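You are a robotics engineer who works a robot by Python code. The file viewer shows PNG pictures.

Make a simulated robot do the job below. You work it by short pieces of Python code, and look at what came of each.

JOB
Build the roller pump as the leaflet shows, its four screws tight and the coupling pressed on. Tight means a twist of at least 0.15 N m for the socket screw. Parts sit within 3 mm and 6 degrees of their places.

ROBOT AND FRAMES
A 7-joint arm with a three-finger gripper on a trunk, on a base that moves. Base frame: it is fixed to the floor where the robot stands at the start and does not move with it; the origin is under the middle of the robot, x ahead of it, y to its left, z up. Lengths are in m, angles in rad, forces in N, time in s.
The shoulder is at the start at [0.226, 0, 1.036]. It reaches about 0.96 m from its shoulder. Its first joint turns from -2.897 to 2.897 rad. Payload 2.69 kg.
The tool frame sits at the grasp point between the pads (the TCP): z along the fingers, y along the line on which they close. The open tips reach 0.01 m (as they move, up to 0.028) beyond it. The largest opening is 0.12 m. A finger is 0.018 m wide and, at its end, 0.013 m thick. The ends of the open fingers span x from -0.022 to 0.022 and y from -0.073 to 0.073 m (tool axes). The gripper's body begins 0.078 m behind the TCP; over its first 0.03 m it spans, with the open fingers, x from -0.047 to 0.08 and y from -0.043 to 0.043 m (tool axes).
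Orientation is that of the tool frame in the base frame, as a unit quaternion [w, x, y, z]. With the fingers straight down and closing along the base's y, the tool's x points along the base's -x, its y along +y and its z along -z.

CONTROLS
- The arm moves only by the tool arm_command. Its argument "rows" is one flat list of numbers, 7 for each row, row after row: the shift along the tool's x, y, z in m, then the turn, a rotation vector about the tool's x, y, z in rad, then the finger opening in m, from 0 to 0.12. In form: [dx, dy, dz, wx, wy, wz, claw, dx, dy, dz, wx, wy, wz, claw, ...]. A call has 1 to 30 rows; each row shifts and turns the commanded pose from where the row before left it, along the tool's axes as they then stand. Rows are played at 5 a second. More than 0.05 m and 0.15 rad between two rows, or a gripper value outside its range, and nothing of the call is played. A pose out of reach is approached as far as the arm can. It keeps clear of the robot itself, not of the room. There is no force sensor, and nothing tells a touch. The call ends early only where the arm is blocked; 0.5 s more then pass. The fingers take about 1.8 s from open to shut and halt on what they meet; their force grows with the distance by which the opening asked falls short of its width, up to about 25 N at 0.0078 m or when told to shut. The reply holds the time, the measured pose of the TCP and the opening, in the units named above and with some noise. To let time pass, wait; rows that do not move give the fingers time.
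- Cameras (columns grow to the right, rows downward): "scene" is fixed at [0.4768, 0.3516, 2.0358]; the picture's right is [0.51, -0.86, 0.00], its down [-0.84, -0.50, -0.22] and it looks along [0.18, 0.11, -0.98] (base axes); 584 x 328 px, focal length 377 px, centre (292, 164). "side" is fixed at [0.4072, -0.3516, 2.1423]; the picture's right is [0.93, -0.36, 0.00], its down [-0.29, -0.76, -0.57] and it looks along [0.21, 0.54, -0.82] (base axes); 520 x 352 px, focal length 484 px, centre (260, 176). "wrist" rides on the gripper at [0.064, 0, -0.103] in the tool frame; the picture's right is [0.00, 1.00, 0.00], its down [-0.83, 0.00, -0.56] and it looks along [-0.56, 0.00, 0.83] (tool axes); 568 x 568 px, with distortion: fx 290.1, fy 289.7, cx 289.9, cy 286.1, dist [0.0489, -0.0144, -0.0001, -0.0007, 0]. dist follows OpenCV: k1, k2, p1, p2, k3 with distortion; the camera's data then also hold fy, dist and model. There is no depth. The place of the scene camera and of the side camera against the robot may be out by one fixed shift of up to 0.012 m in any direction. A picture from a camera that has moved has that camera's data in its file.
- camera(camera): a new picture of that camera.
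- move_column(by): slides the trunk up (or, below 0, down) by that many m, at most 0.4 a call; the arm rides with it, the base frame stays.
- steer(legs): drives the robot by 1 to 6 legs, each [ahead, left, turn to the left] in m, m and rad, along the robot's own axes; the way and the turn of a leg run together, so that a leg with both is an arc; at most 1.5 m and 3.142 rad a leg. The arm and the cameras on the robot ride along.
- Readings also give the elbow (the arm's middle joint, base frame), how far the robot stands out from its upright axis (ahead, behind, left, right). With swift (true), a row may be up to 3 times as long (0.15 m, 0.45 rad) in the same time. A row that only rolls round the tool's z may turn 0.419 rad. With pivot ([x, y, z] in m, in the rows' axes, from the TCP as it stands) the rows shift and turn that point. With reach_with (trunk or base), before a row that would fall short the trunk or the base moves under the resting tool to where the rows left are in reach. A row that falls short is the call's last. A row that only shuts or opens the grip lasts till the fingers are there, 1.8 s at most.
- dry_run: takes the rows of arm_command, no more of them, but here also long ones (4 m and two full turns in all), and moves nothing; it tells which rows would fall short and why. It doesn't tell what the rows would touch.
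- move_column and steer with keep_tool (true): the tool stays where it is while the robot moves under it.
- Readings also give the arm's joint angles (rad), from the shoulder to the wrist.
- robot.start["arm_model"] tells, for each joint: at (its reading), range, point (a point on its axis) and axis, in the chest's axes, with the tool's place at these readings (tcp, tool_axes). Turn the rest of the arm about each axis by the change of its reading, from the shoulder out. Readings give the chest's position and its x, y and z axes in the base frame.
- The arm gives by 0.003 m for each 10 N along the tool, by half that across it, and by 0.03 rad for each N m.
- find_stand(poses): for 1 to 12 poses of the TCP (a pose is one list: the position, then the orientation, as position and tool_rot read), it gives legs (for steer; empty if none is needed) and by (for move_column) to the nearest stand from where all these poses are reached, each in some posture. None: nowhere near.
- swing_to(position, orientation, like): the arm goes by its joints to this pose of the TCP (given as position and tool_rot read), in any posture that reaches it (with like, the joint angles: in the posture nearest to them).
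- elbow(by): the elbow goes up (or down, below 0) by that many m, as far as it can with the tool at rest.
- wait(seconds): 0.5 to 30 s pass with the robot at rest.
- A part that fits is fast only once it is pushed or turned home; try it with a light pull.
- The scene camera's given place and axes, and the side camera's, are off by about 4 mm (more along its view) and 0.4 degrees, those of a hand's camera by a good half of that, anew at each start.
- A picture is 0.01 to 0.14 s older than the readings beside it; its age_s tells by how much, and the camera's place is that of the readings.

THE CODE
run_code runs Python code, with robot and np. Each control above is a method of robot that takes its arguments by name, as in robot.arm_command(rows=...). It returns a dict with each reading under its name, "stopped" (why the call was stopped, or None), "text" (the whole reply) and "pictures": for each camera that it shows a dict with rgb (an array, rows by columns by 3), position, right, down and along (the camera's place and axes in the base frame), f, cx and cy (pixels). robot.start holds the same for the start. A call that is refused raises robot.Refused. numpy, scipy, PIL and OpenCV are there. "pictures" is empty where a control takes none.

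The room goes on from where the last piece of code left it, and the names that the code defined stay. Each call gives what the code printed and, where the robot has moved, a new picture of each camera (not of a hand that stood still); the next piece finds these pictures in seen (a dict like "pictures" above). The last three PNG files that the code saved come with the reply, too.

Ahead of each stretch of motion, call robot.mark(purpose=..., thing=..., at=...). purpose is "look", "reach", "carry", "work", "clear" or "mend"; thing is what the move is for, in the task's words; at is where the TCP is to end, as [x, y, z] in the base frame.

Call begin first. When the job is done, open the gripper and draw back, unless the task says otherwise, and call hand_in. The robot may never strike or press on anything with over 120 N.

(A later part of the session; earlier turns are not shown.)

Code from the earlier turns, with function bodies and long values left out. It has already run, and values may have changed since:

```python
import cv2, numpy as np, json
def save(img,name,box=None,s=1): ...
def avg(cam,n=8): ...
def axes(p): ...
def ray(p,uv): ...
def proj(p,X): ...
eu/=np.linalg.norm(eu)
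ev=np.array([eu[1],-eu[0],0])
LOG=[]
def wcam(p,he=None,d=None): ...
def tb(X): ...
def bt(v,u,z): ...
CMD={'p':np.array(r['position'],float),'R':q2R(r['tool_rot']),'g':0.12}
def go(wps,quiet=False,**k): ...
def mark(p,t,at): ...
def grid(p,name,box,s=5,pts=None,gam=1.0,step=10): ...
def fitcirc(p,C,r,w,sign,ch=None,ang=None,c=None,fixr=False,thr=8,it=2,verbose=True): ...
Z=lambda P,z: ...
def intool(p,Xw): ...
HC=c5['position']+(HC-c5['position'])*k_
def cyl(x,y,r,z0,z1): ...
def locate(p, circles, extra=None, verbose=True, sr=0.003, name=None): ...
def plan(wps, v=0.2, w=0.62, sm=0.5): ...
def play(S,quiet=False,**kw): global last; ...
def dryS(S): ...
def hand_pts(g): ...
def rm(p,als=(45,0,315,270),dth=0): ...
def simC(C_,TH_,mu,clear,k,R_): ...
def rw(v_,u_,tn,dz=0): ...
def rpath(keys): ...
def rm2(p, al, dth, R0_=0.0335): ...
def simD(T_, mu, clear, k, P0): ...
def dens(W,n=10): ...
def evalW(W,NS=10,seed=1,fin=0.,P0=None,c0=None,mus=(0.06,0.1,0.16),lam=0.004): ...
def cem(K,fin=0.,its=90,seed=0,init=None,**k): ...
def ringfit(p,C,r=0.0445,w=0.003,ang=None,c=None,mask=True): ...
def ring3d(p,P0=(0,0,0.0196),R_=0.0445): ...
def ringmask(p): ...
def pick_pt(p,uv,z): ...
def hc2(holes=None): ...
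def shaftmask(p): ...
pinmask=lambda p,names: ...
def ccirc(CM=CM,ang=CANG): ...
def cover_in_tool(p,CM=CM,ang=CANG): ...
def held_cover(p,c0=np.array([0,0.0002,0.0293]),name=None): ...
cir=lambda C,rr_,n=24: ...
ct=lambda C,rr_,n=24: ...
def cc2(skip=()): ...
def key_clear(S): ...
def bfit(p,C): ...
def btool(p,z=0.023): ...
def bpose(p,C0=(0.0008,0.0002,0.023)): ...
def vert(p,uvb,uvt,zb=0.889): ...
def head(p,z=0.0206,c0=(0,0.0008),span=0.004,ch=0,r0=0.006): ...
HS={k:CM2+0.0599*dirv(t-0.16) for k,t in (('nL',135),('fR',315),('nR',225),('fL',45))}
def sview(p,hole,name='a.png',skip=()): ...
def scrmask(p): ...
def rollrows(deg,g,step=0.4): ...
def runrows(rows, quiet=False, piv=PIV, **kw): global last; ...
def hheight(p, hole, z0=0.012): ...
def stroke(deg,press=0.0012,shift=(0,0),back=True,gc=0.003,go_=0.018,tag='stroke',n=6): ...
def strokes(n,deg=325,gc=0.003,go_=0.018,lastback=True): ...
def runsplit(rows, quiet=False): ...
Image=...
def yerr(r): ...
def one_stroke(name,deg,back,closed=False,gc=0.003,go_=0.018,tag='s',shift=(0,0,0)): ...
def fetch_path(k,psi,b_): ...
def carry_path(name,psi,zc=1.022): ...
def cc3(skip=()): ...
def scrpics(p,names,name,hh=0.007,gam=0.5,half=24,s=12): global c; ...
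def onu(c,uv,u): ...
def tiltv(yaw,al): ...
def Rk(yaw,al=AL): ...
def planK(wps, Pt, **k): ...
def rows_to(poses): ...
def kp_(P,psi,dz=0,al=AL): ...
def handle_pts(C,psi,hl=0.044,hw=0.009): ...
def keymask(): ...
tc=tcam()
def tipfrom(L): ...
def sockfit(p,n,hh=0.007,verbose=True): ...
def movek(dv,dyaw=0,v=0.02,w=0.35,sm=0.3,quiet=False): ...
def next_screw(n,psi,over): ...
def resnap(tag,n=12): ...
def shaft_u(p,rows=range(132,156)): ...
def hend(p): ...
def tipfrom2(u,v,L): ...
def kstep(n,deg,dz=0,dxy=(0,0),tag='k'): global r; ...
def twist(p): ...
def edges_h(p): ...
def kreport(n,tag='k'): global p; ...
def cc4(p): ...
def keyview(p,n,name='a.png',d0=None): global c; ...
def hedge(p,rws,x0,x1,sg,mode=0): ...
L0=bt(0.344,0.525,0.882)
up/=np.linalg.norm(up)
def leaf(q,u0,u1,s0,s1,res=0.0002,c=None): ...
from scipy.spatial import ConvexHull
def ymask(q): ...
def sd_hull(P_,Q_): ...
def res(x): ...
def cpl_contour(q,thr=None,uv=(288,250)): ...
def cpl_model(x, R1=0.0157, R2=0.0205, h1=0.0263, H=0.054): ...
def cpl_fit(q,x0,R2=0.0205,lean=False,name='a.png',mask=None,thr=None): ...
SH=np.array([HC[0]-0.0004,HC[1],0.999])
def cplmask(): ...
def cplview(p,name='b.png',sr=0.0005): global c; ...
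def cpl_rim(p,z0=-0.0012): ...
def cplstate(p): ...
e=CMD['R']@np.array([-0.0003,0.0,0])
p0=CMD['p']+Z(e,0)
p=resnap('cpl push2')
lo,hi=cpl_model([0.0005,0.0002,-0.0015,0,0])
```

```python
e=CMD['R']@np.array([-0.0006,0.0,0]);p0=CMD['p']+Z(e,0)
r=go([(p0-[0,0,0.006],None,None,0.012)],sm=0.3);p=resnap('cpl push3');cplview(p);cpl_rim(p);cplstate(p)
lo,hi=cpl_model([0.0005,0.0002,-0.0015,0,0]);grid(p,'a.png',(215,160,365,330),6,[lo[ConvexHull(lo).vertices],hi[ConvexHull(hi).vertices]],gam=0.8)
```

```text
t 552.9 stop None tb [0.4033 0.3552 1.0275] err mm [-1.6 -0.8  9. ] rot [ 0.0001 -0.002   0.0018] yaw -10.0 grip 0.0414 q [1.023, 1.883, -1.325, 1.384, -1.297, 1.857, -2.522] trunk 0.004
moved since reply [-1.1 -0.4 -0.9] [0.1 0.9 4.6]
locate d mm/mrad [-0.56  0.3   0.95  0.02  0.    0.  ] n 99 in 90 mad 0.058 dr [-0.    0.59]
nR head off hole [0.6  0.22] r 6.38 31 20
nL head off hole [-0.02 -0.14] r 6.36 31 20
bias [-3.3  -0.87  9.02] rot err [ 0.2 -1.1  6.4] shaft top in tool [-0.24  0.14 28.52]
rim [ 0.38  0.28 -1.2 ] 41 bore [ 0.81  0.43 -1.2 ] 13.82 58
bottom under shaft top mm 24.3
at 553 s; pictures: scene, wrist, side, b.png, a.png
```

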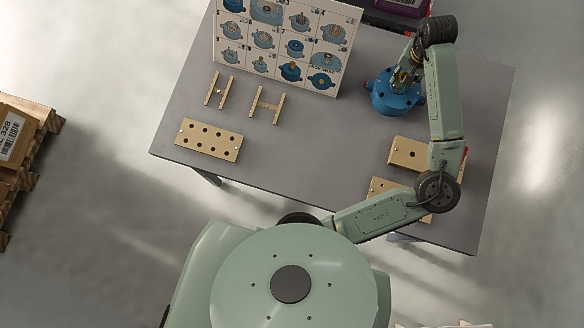

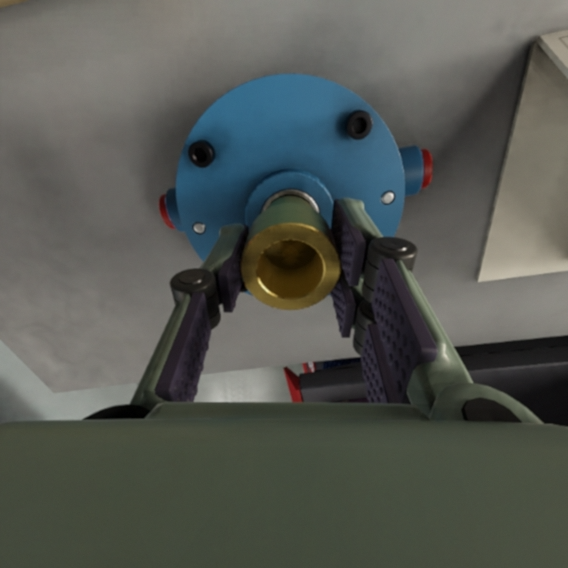

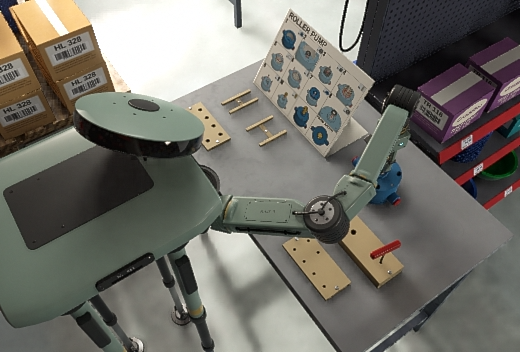

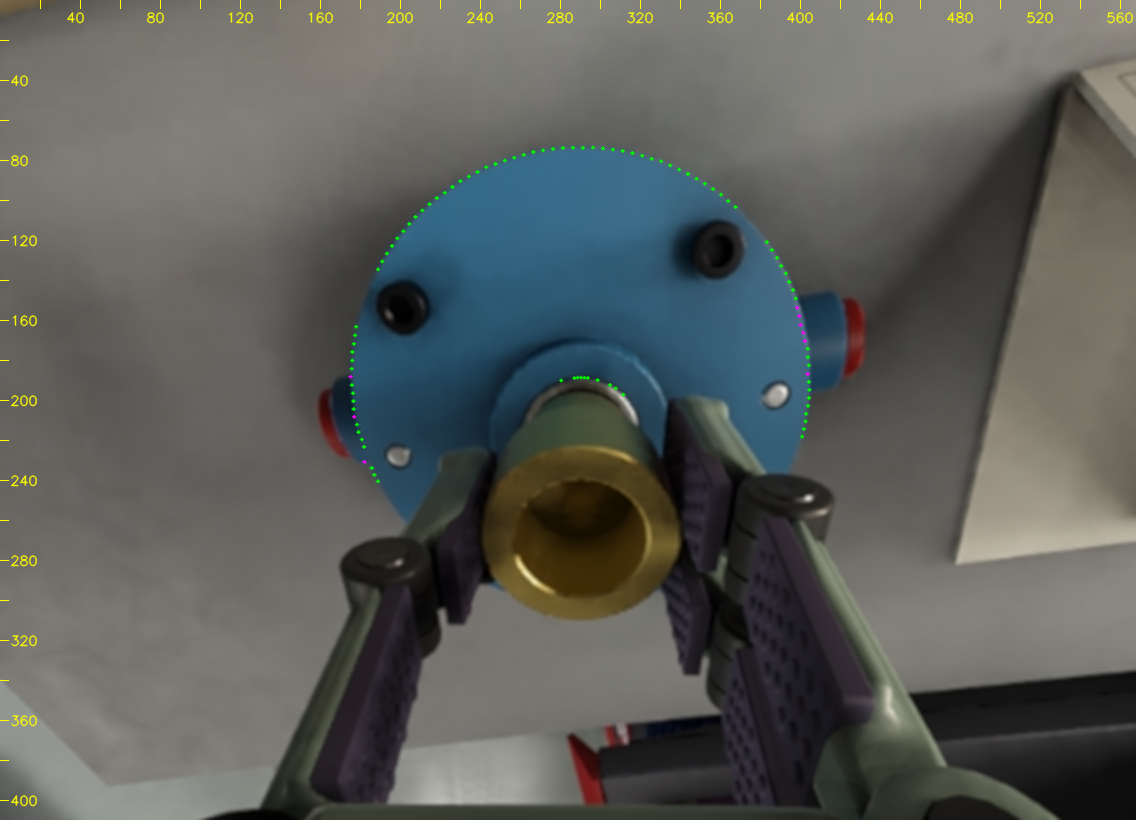

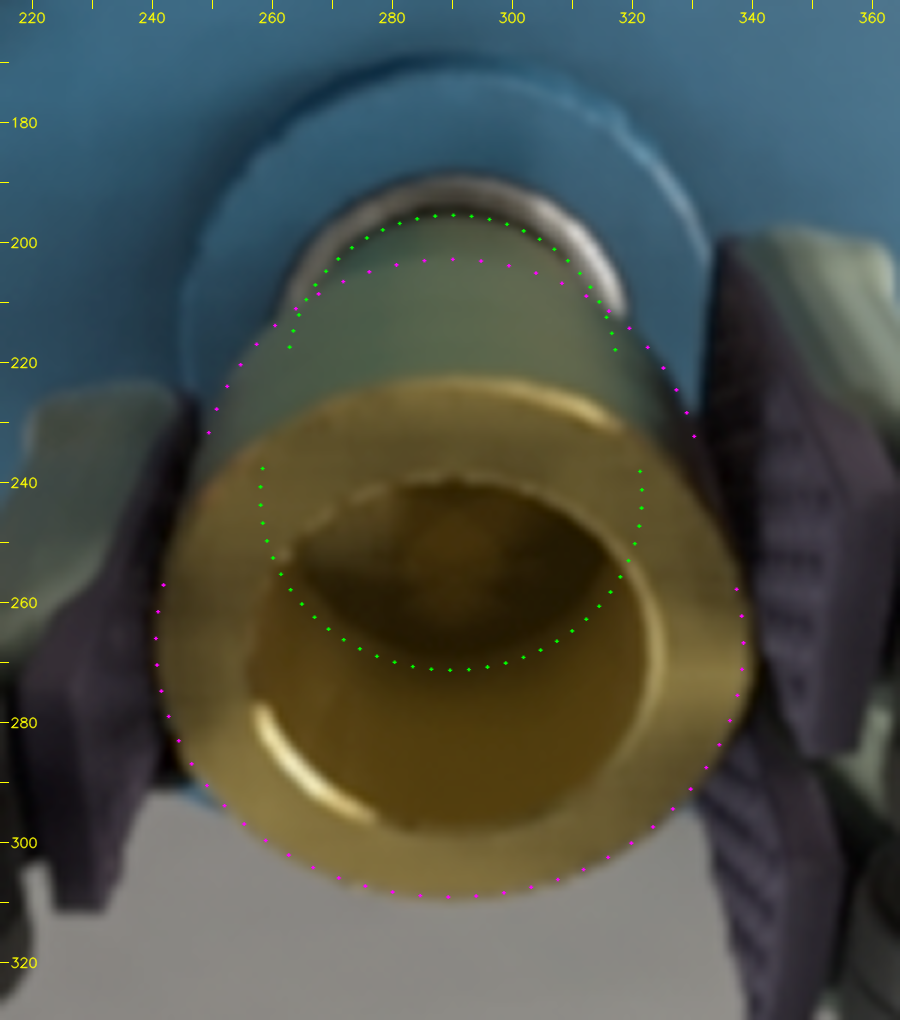

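```python
p0=CMD['p'].copy()
r=go([(p0-[0,0,0.004],None,None,0.012)],sm=0.3);p=resnap('cpl push4');cplview(p);cpl_rim(p);cplstate(p)
lo,hi=cpl_model([0.0005,0.0002,-0.0015,0,0]);grid(p,'a.png',(215,160,365,330),6,[lo[ConvexHull(lo).vertices],hi[ConvexHull(hi).vertices]],gam=0.8)
```

```text
t 553.9 stop None tb [0.4039 0.3552 1.0222] err mm [-1.  -0.7  7.7] rot [ 0.0021 -0.0019  0.0018] yaw -10.0 grip 0.041 q [1.025, 1.876, -1.33, 1.391, -1.302, 1.852, -2.519] trunk 0.004
moved since reply [-0.6  0.4  0.9] [-2.   1.7  3.1]
locate d mm/mrad [-1.41 -0.59 -0.27  0.   -0.   -0.  ] n 88 in 81 mad 0.07 dr [-0.  0.]
nR head off hole [0.53 0.18] r 6.41 31 20
nL head off hole [ 0.03 -0.17] r 6.33 31 20
bias [-3.02 -0.86  8.35] rot err [ 0.1 -0.2  4.9] shaft top in tool [ 0.01  0.16 23.85]
rim [ 2.42  0.36 -1.2 ] 23 bore [-2.67  0.24 -1.2 ] 14.42 67
bottom under shaft top mm 29.0
at 554 s; pictures: scene, wrist, side, b.png, a.png
```

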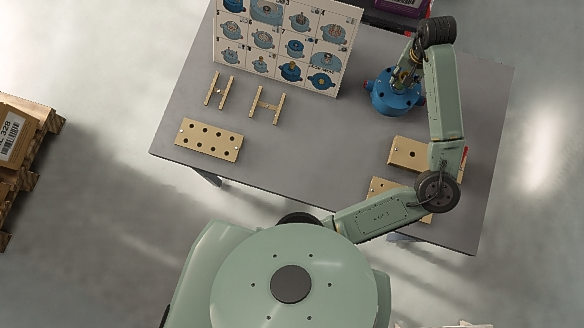

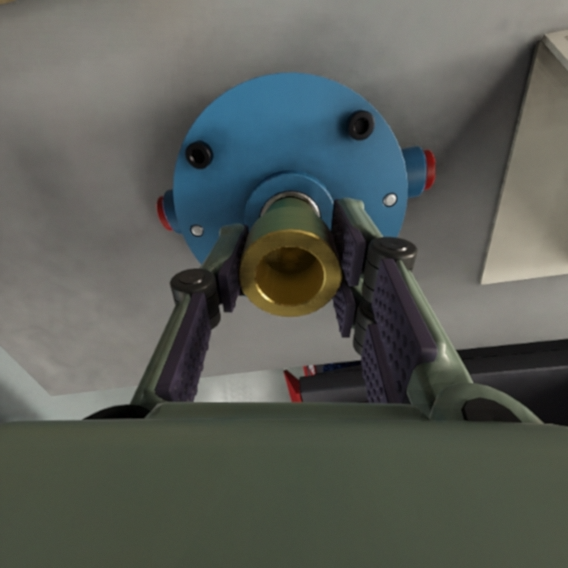

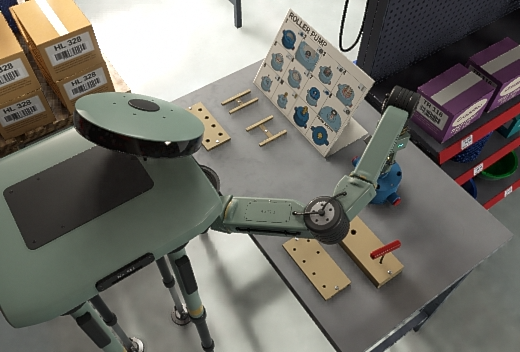

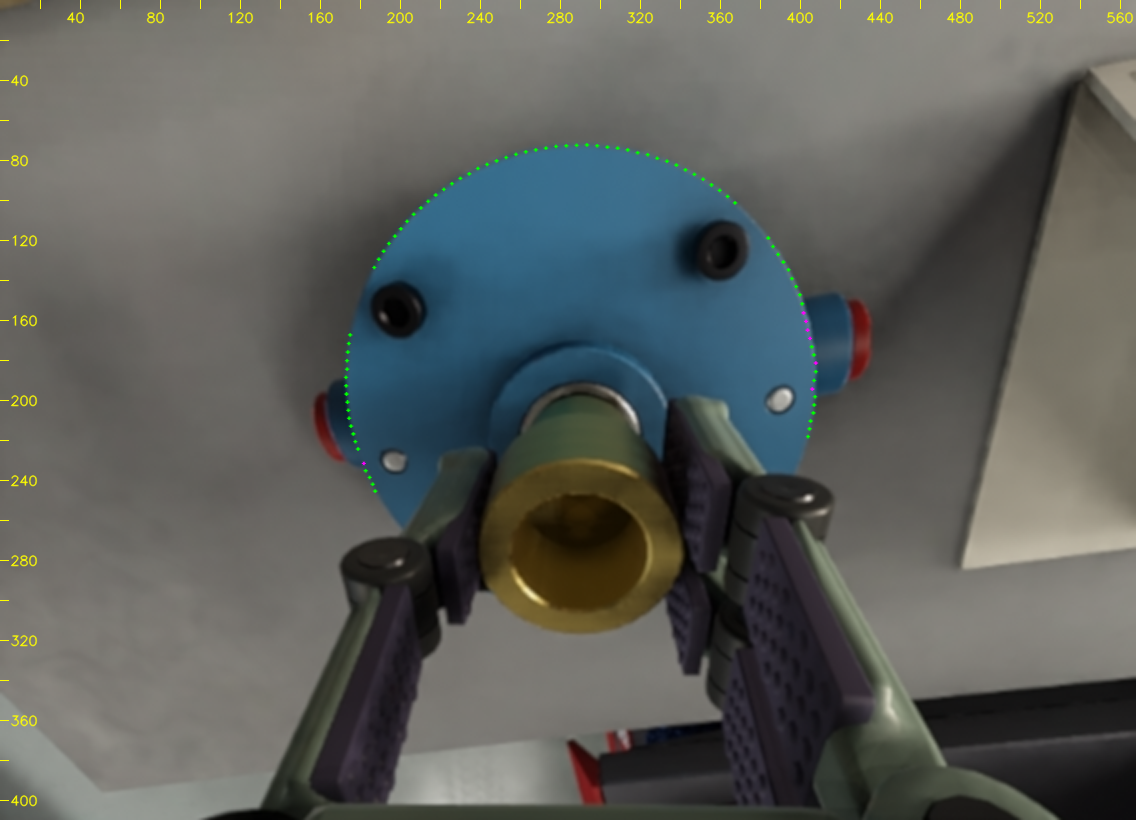

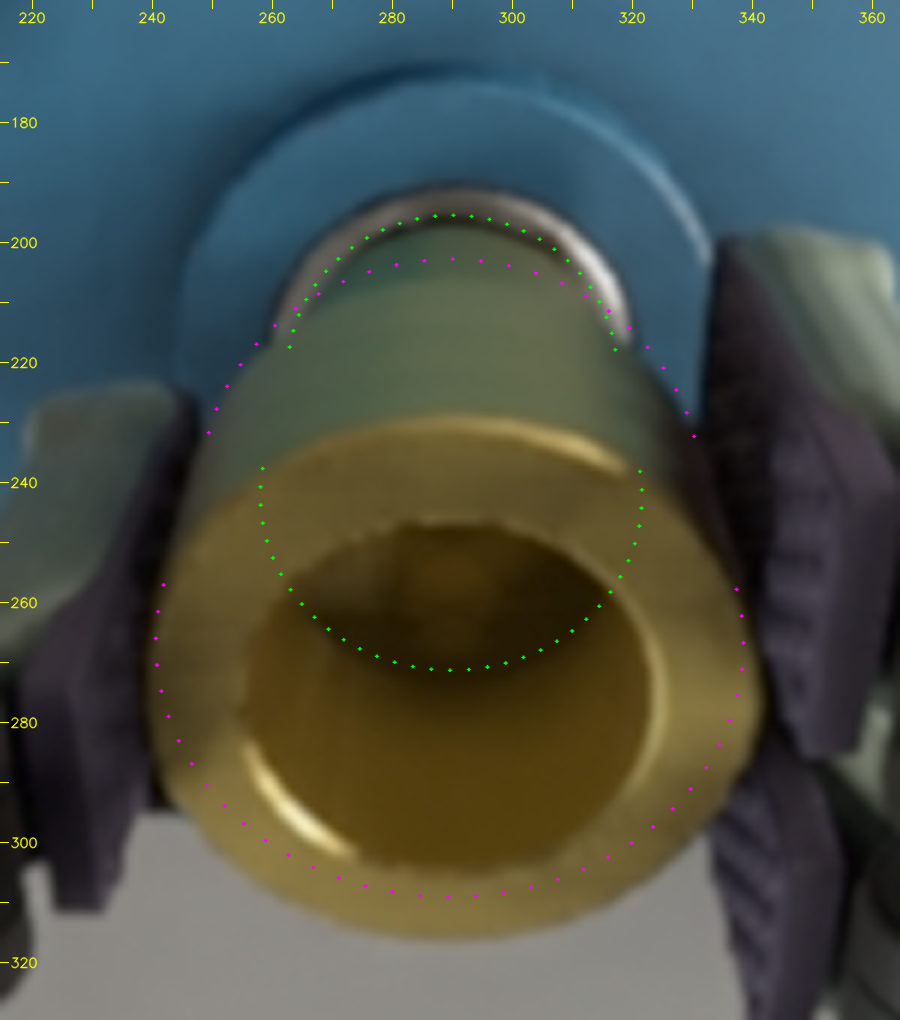

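```python
def cpl_top(q,z0):
    # the far half of the rim and the bore's rim, centre kept on the shaft's axis
    c=wcam(q);cp=c['position'];az=np.degrees(np.arctan2((cp-HC)@eu,(cp-HC)@ev));z=z0
    for k in range(3):
        C_,rr,E=fitcirc(q,Z(SH,z),0.0205,0.002,0,ch=(1,1,-2),ang=az+180+np.arange(-55,56,3.),verbose=False,fixr=True,thr=4)
        h=Z(SH-cp,0);dist=np.linalg.norm(h);off=(C_-SH)[:2]@h[:2]/dist;z+=off*(cp[2]-z)/(dist+0.0205)
    return z
for q in LOG[-4:]: print(q['tag'],round(cpl_top(q,{'cpl push1':1.0385,'cpl push2':1.0315}.get(q['tag'],1.029)),4))
q=[l for l in LOG if l['tag']=='cpl over'][0];g=q['rgb'][255:280,280:300].astype(float).sum(2).mean(1);print(np.round(g))
for v in (267,268,269):
    o,d=ray(tc,np.array([290,v],float));print(v,'floor depth',round((o+d*((0.00055-0.0137-o[0])/d[0]))[2]*1e3+1.2,1))
best=[]
for i,q in enumerate(LOG):
    c=wcam(q);P_=L0+0.16*eu+0.065*up;X=(P_-c['position'])@axes(c)
    if X[2]>0.05 and abs(X[0]/X[2])<1.2 and abs(X[1]/X[2])<1.2:
        uv=proj(c,P_)
        if 5<uv[0]<563 and 5<uv[1]<395:
            a1=np.linalg.norm(np.cross(np.r_[proj(c,P_+0.01*eu)-uv,0],np.r_[proj(c,P_+0.01*up)-uv,0]));best.append((round(a1),i,q['tag']))
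best.sort(reverse=True);print(best[:8])
Image.fromarray(np.hstack([leaf(LOG[i],0.112,0.2,0.005,0.095,0.00013) for i in (19,best[0][1] if best[0][1]!=19 else best[1][1])])).save('a.png')
```

```text
cpl push1 1.0373
cpl push2 1.03
cpl push3 1.0279
cpl push4 1.0286
[ 58.  54.  50.  48.  48.  50.  50.  46.  42.  39.  37.  38.  40.  46.  54.  59.  63.  69.  74.  80.  85.  91.  95. 100. 103.]
267 floor depth 26.9
268 floor depth 25.8
269 floor depth 24.8
[(85, 19, 'leaflet'), (59, 0, 'stand'), (10, 83, 'rollers final')]
at 554 s; pictures: a.png
```

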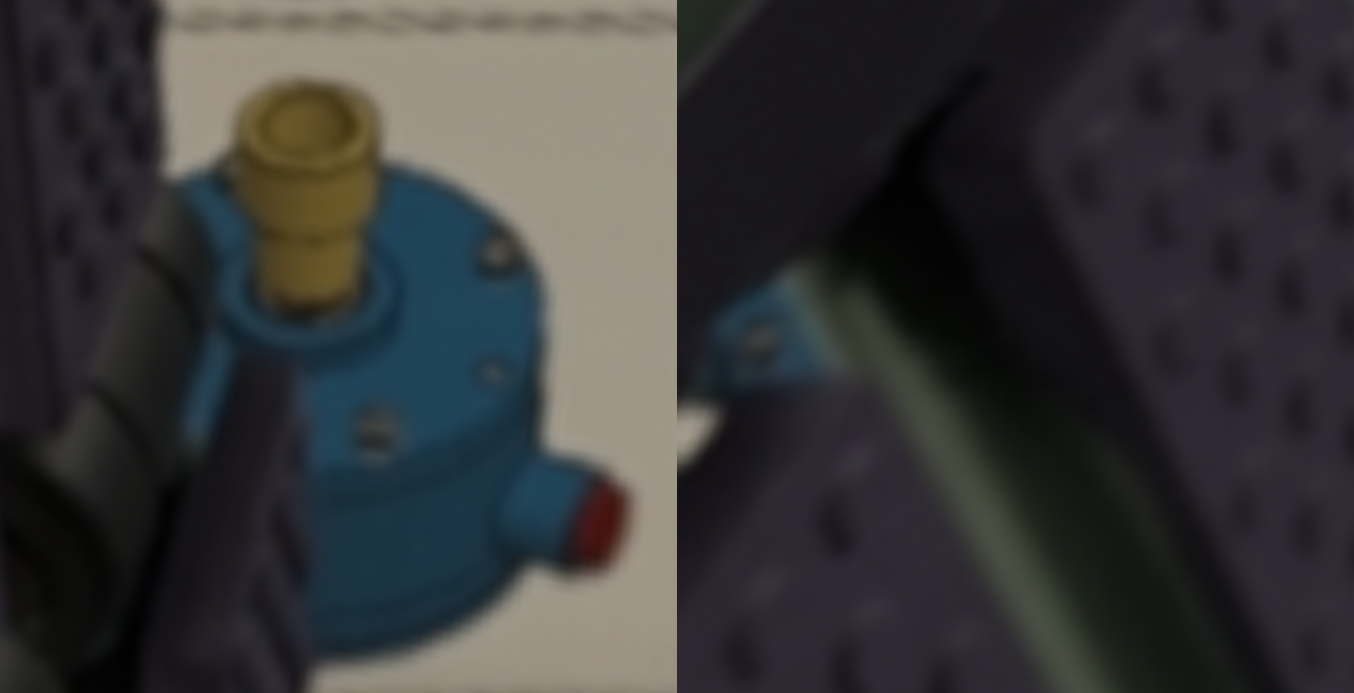

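```python
p0=CMD['p'].copy();pf=bt(0.29,0.345,1.10)
S=np.vstack([plan([(p0+[0,0,0.008],None,None,0.03)],sm=0.2)])
S=np.vstack([S,np.r_[S[-1][:4],0.058,0,0]])
old=dict(CMD);CMD['p']=S[-1][:3].copy();CMD['g']=0.058
S2=plan([(Z(p0,1.078),None,0.07,0.12),(pf,None,0.08,0.18)],sm=0.5);CMD.update(old)
S=np.vstack([S,S2]);print(np.round(np.c_[tb(S[:,:3]),S[:,4]],3));dryS(S)
```

```text
[[0.405 0.356 1.016 0.03 ]
 [0.405 0.356 1.021 0.03 ]
 [0.405 0.356 1.022 0.03 ]
 [0.405 0.356 1.022 0.058]
 [0.405 0.356 1.027 0.059]
 [0.405 0.356 1.038 0.061]
 [0.404 0.355 1.057 0.065]
 [0.393 0.354 1.073 0.069]
 [0.371 0.353 1.084 0.073]
 [0.341 0.35  1.09  0.076]
 [0.313 0.347 1.096 0.078]
 [0.296 0.346 1.099 0.079]
 [0.29  0.345 1.1   0.08 ]]
13 every row is in reach
at 554 s; pictures: scene, wrist, side
```

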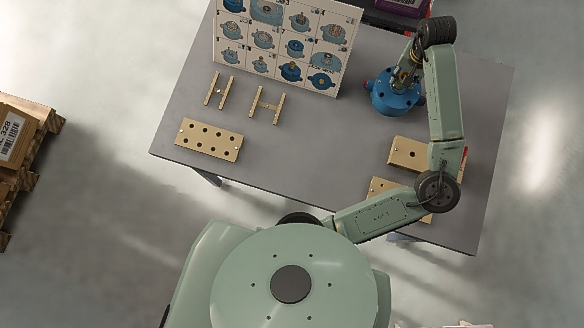

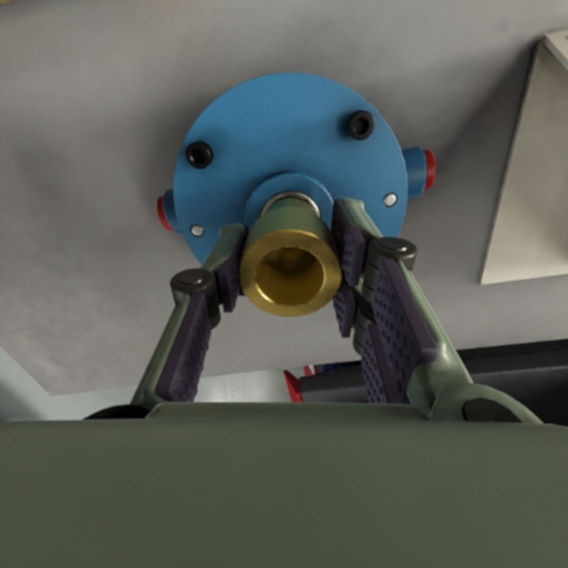

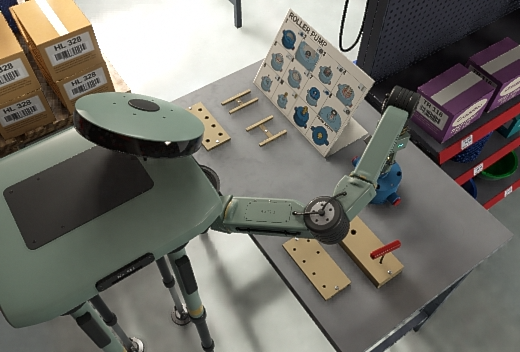

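```python
mark('clear','coupling',pf);r=play(S);p=resnap('final',12)
p['d']=np.r_[-0.001,0.0002,0.0005,0,0,0]
def cplmaskw(p): return [[intool(p,q_) for q_ in cyl(HC[0],HC[1],0.024,0.966,1.032)]]
locate(p,cc4(p),cplmaskw(p)+scrmask(p),sr=0.001);c=wcam(p)
grid(p,'a.png',(190,170,410,400),5,[cir(Z(SH,1.0283),0.0205,36),cir(Z(SH,0.9743),0.016,36)]+[cir(HS[n]+[0,0,0.007],0.006,16) for n in HS],gam=0.75)
sd=avg('side',12);sc=avg('scene',12);save(sd['rgb'],'b.png',(250,110,440,310),6);save(sc['rgb'],'c.png',(330,20,490,230),5)
```

```text
t 557.7 stop None tb [0.289  0.3453 1.1011] err mm [-1.1  0.   1.1] rot [ 0.0041 -0.0019  0.0018] yaw -10.0 grip 0.0797 q [1.29, 1.948, -1.096, 1.648, -1.119, 1.974, -2.417] trunk 0.004
moved since reply [-0.2 -1.  -1.6] [0.9 1.3 3.2]
locate d mm/mrad [-1.43  0.8   2.62  0.02  0.1   0.01] n 80 in 64 mad 0.113 dr [-0.02  0.02]
at 558 s; pictures: scene, wrist, side, a.png, b.png, c.png
```

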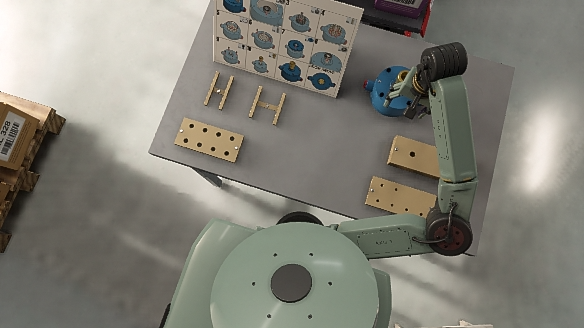

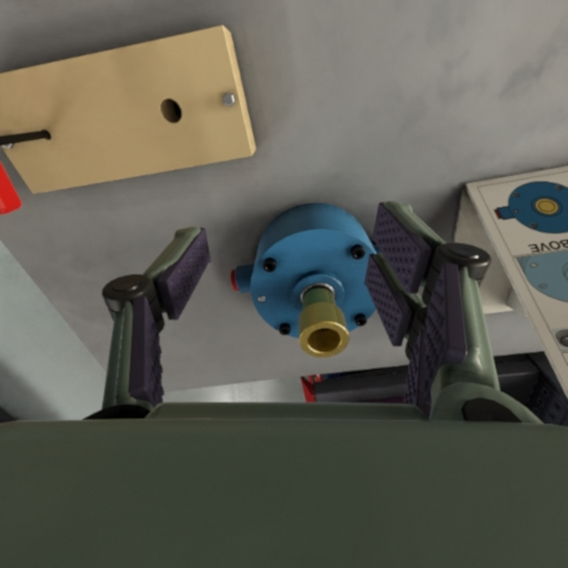

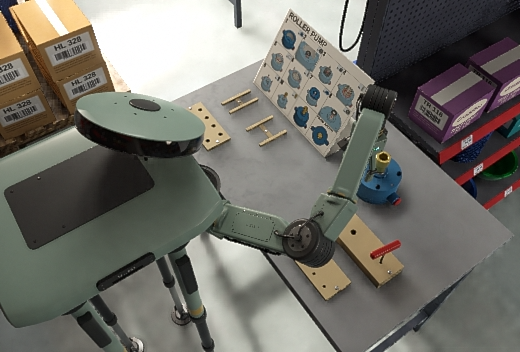

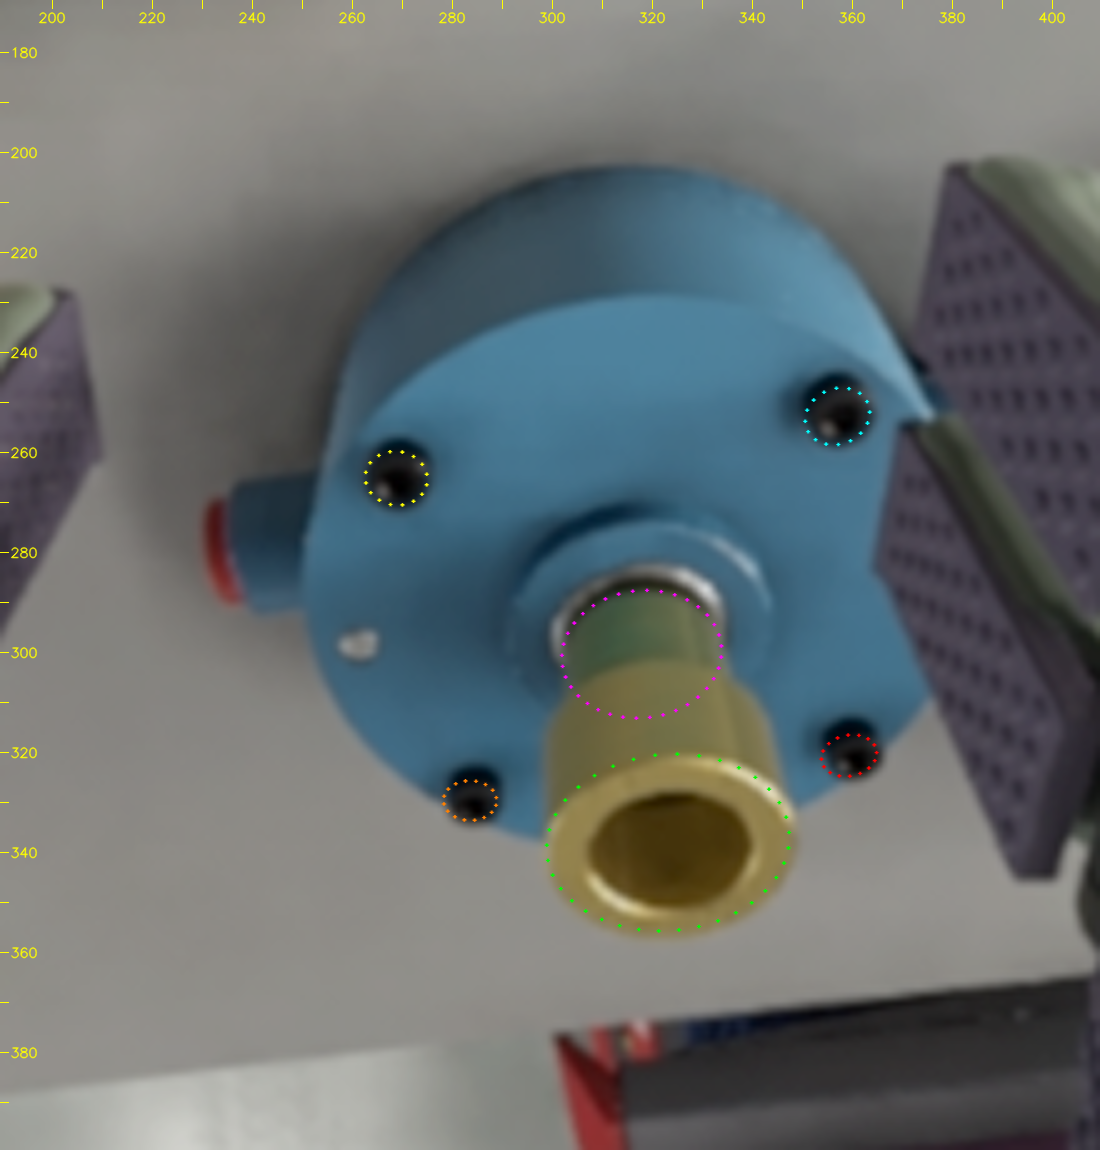

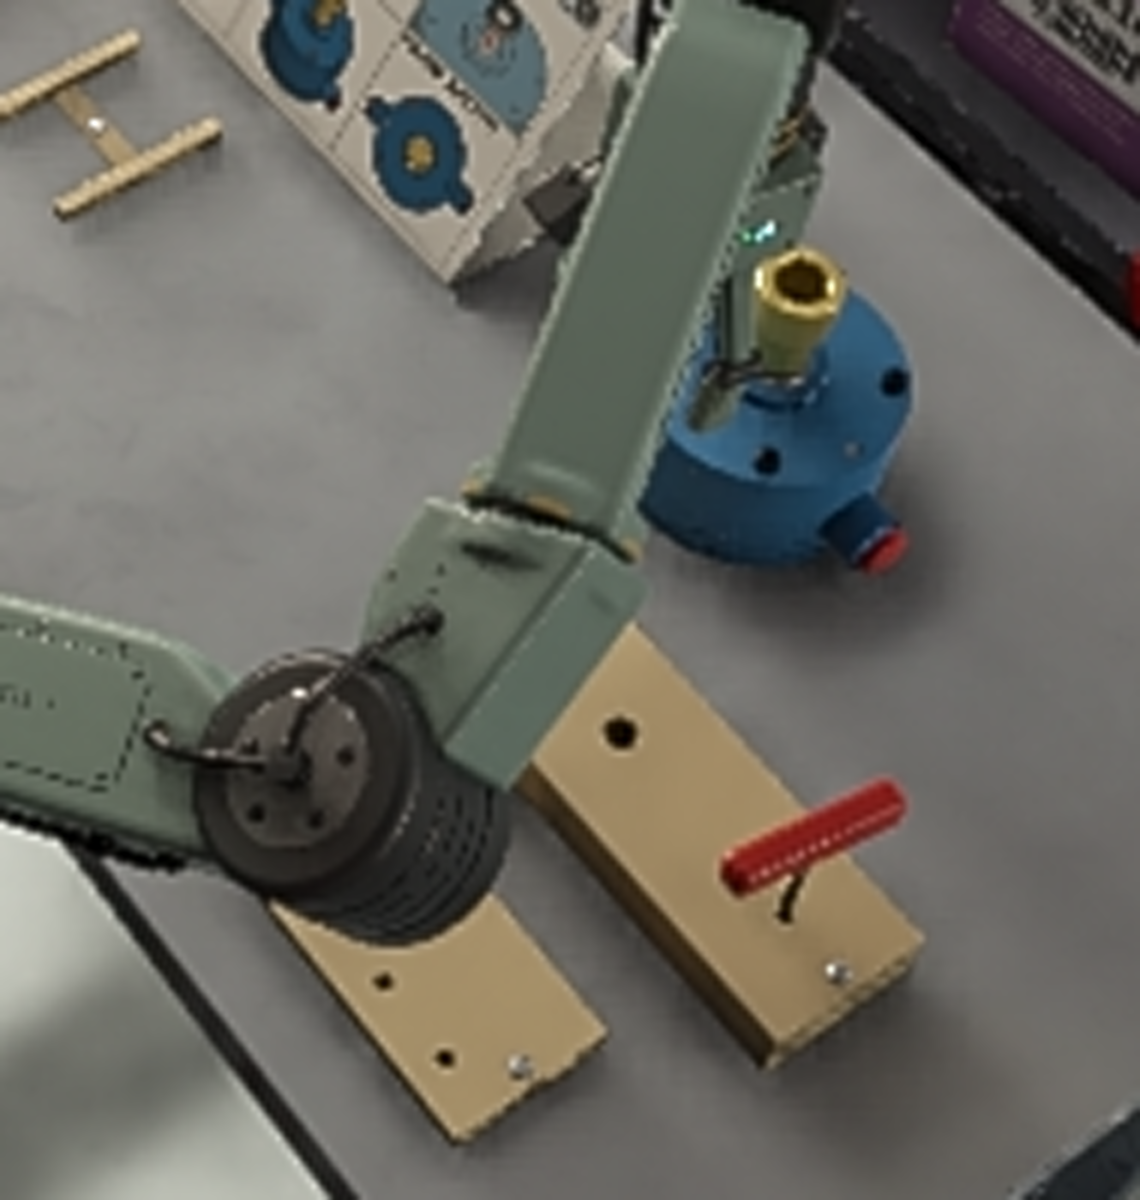

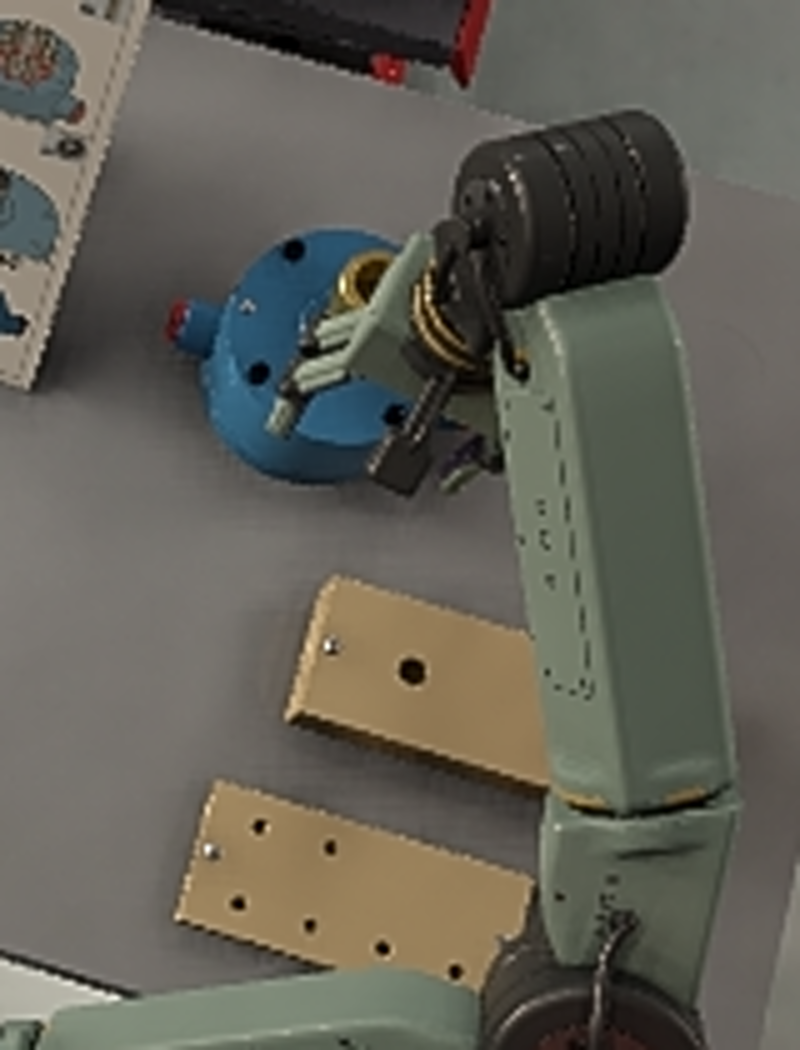

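Request:
hand_in()

```text
Handed in.
```

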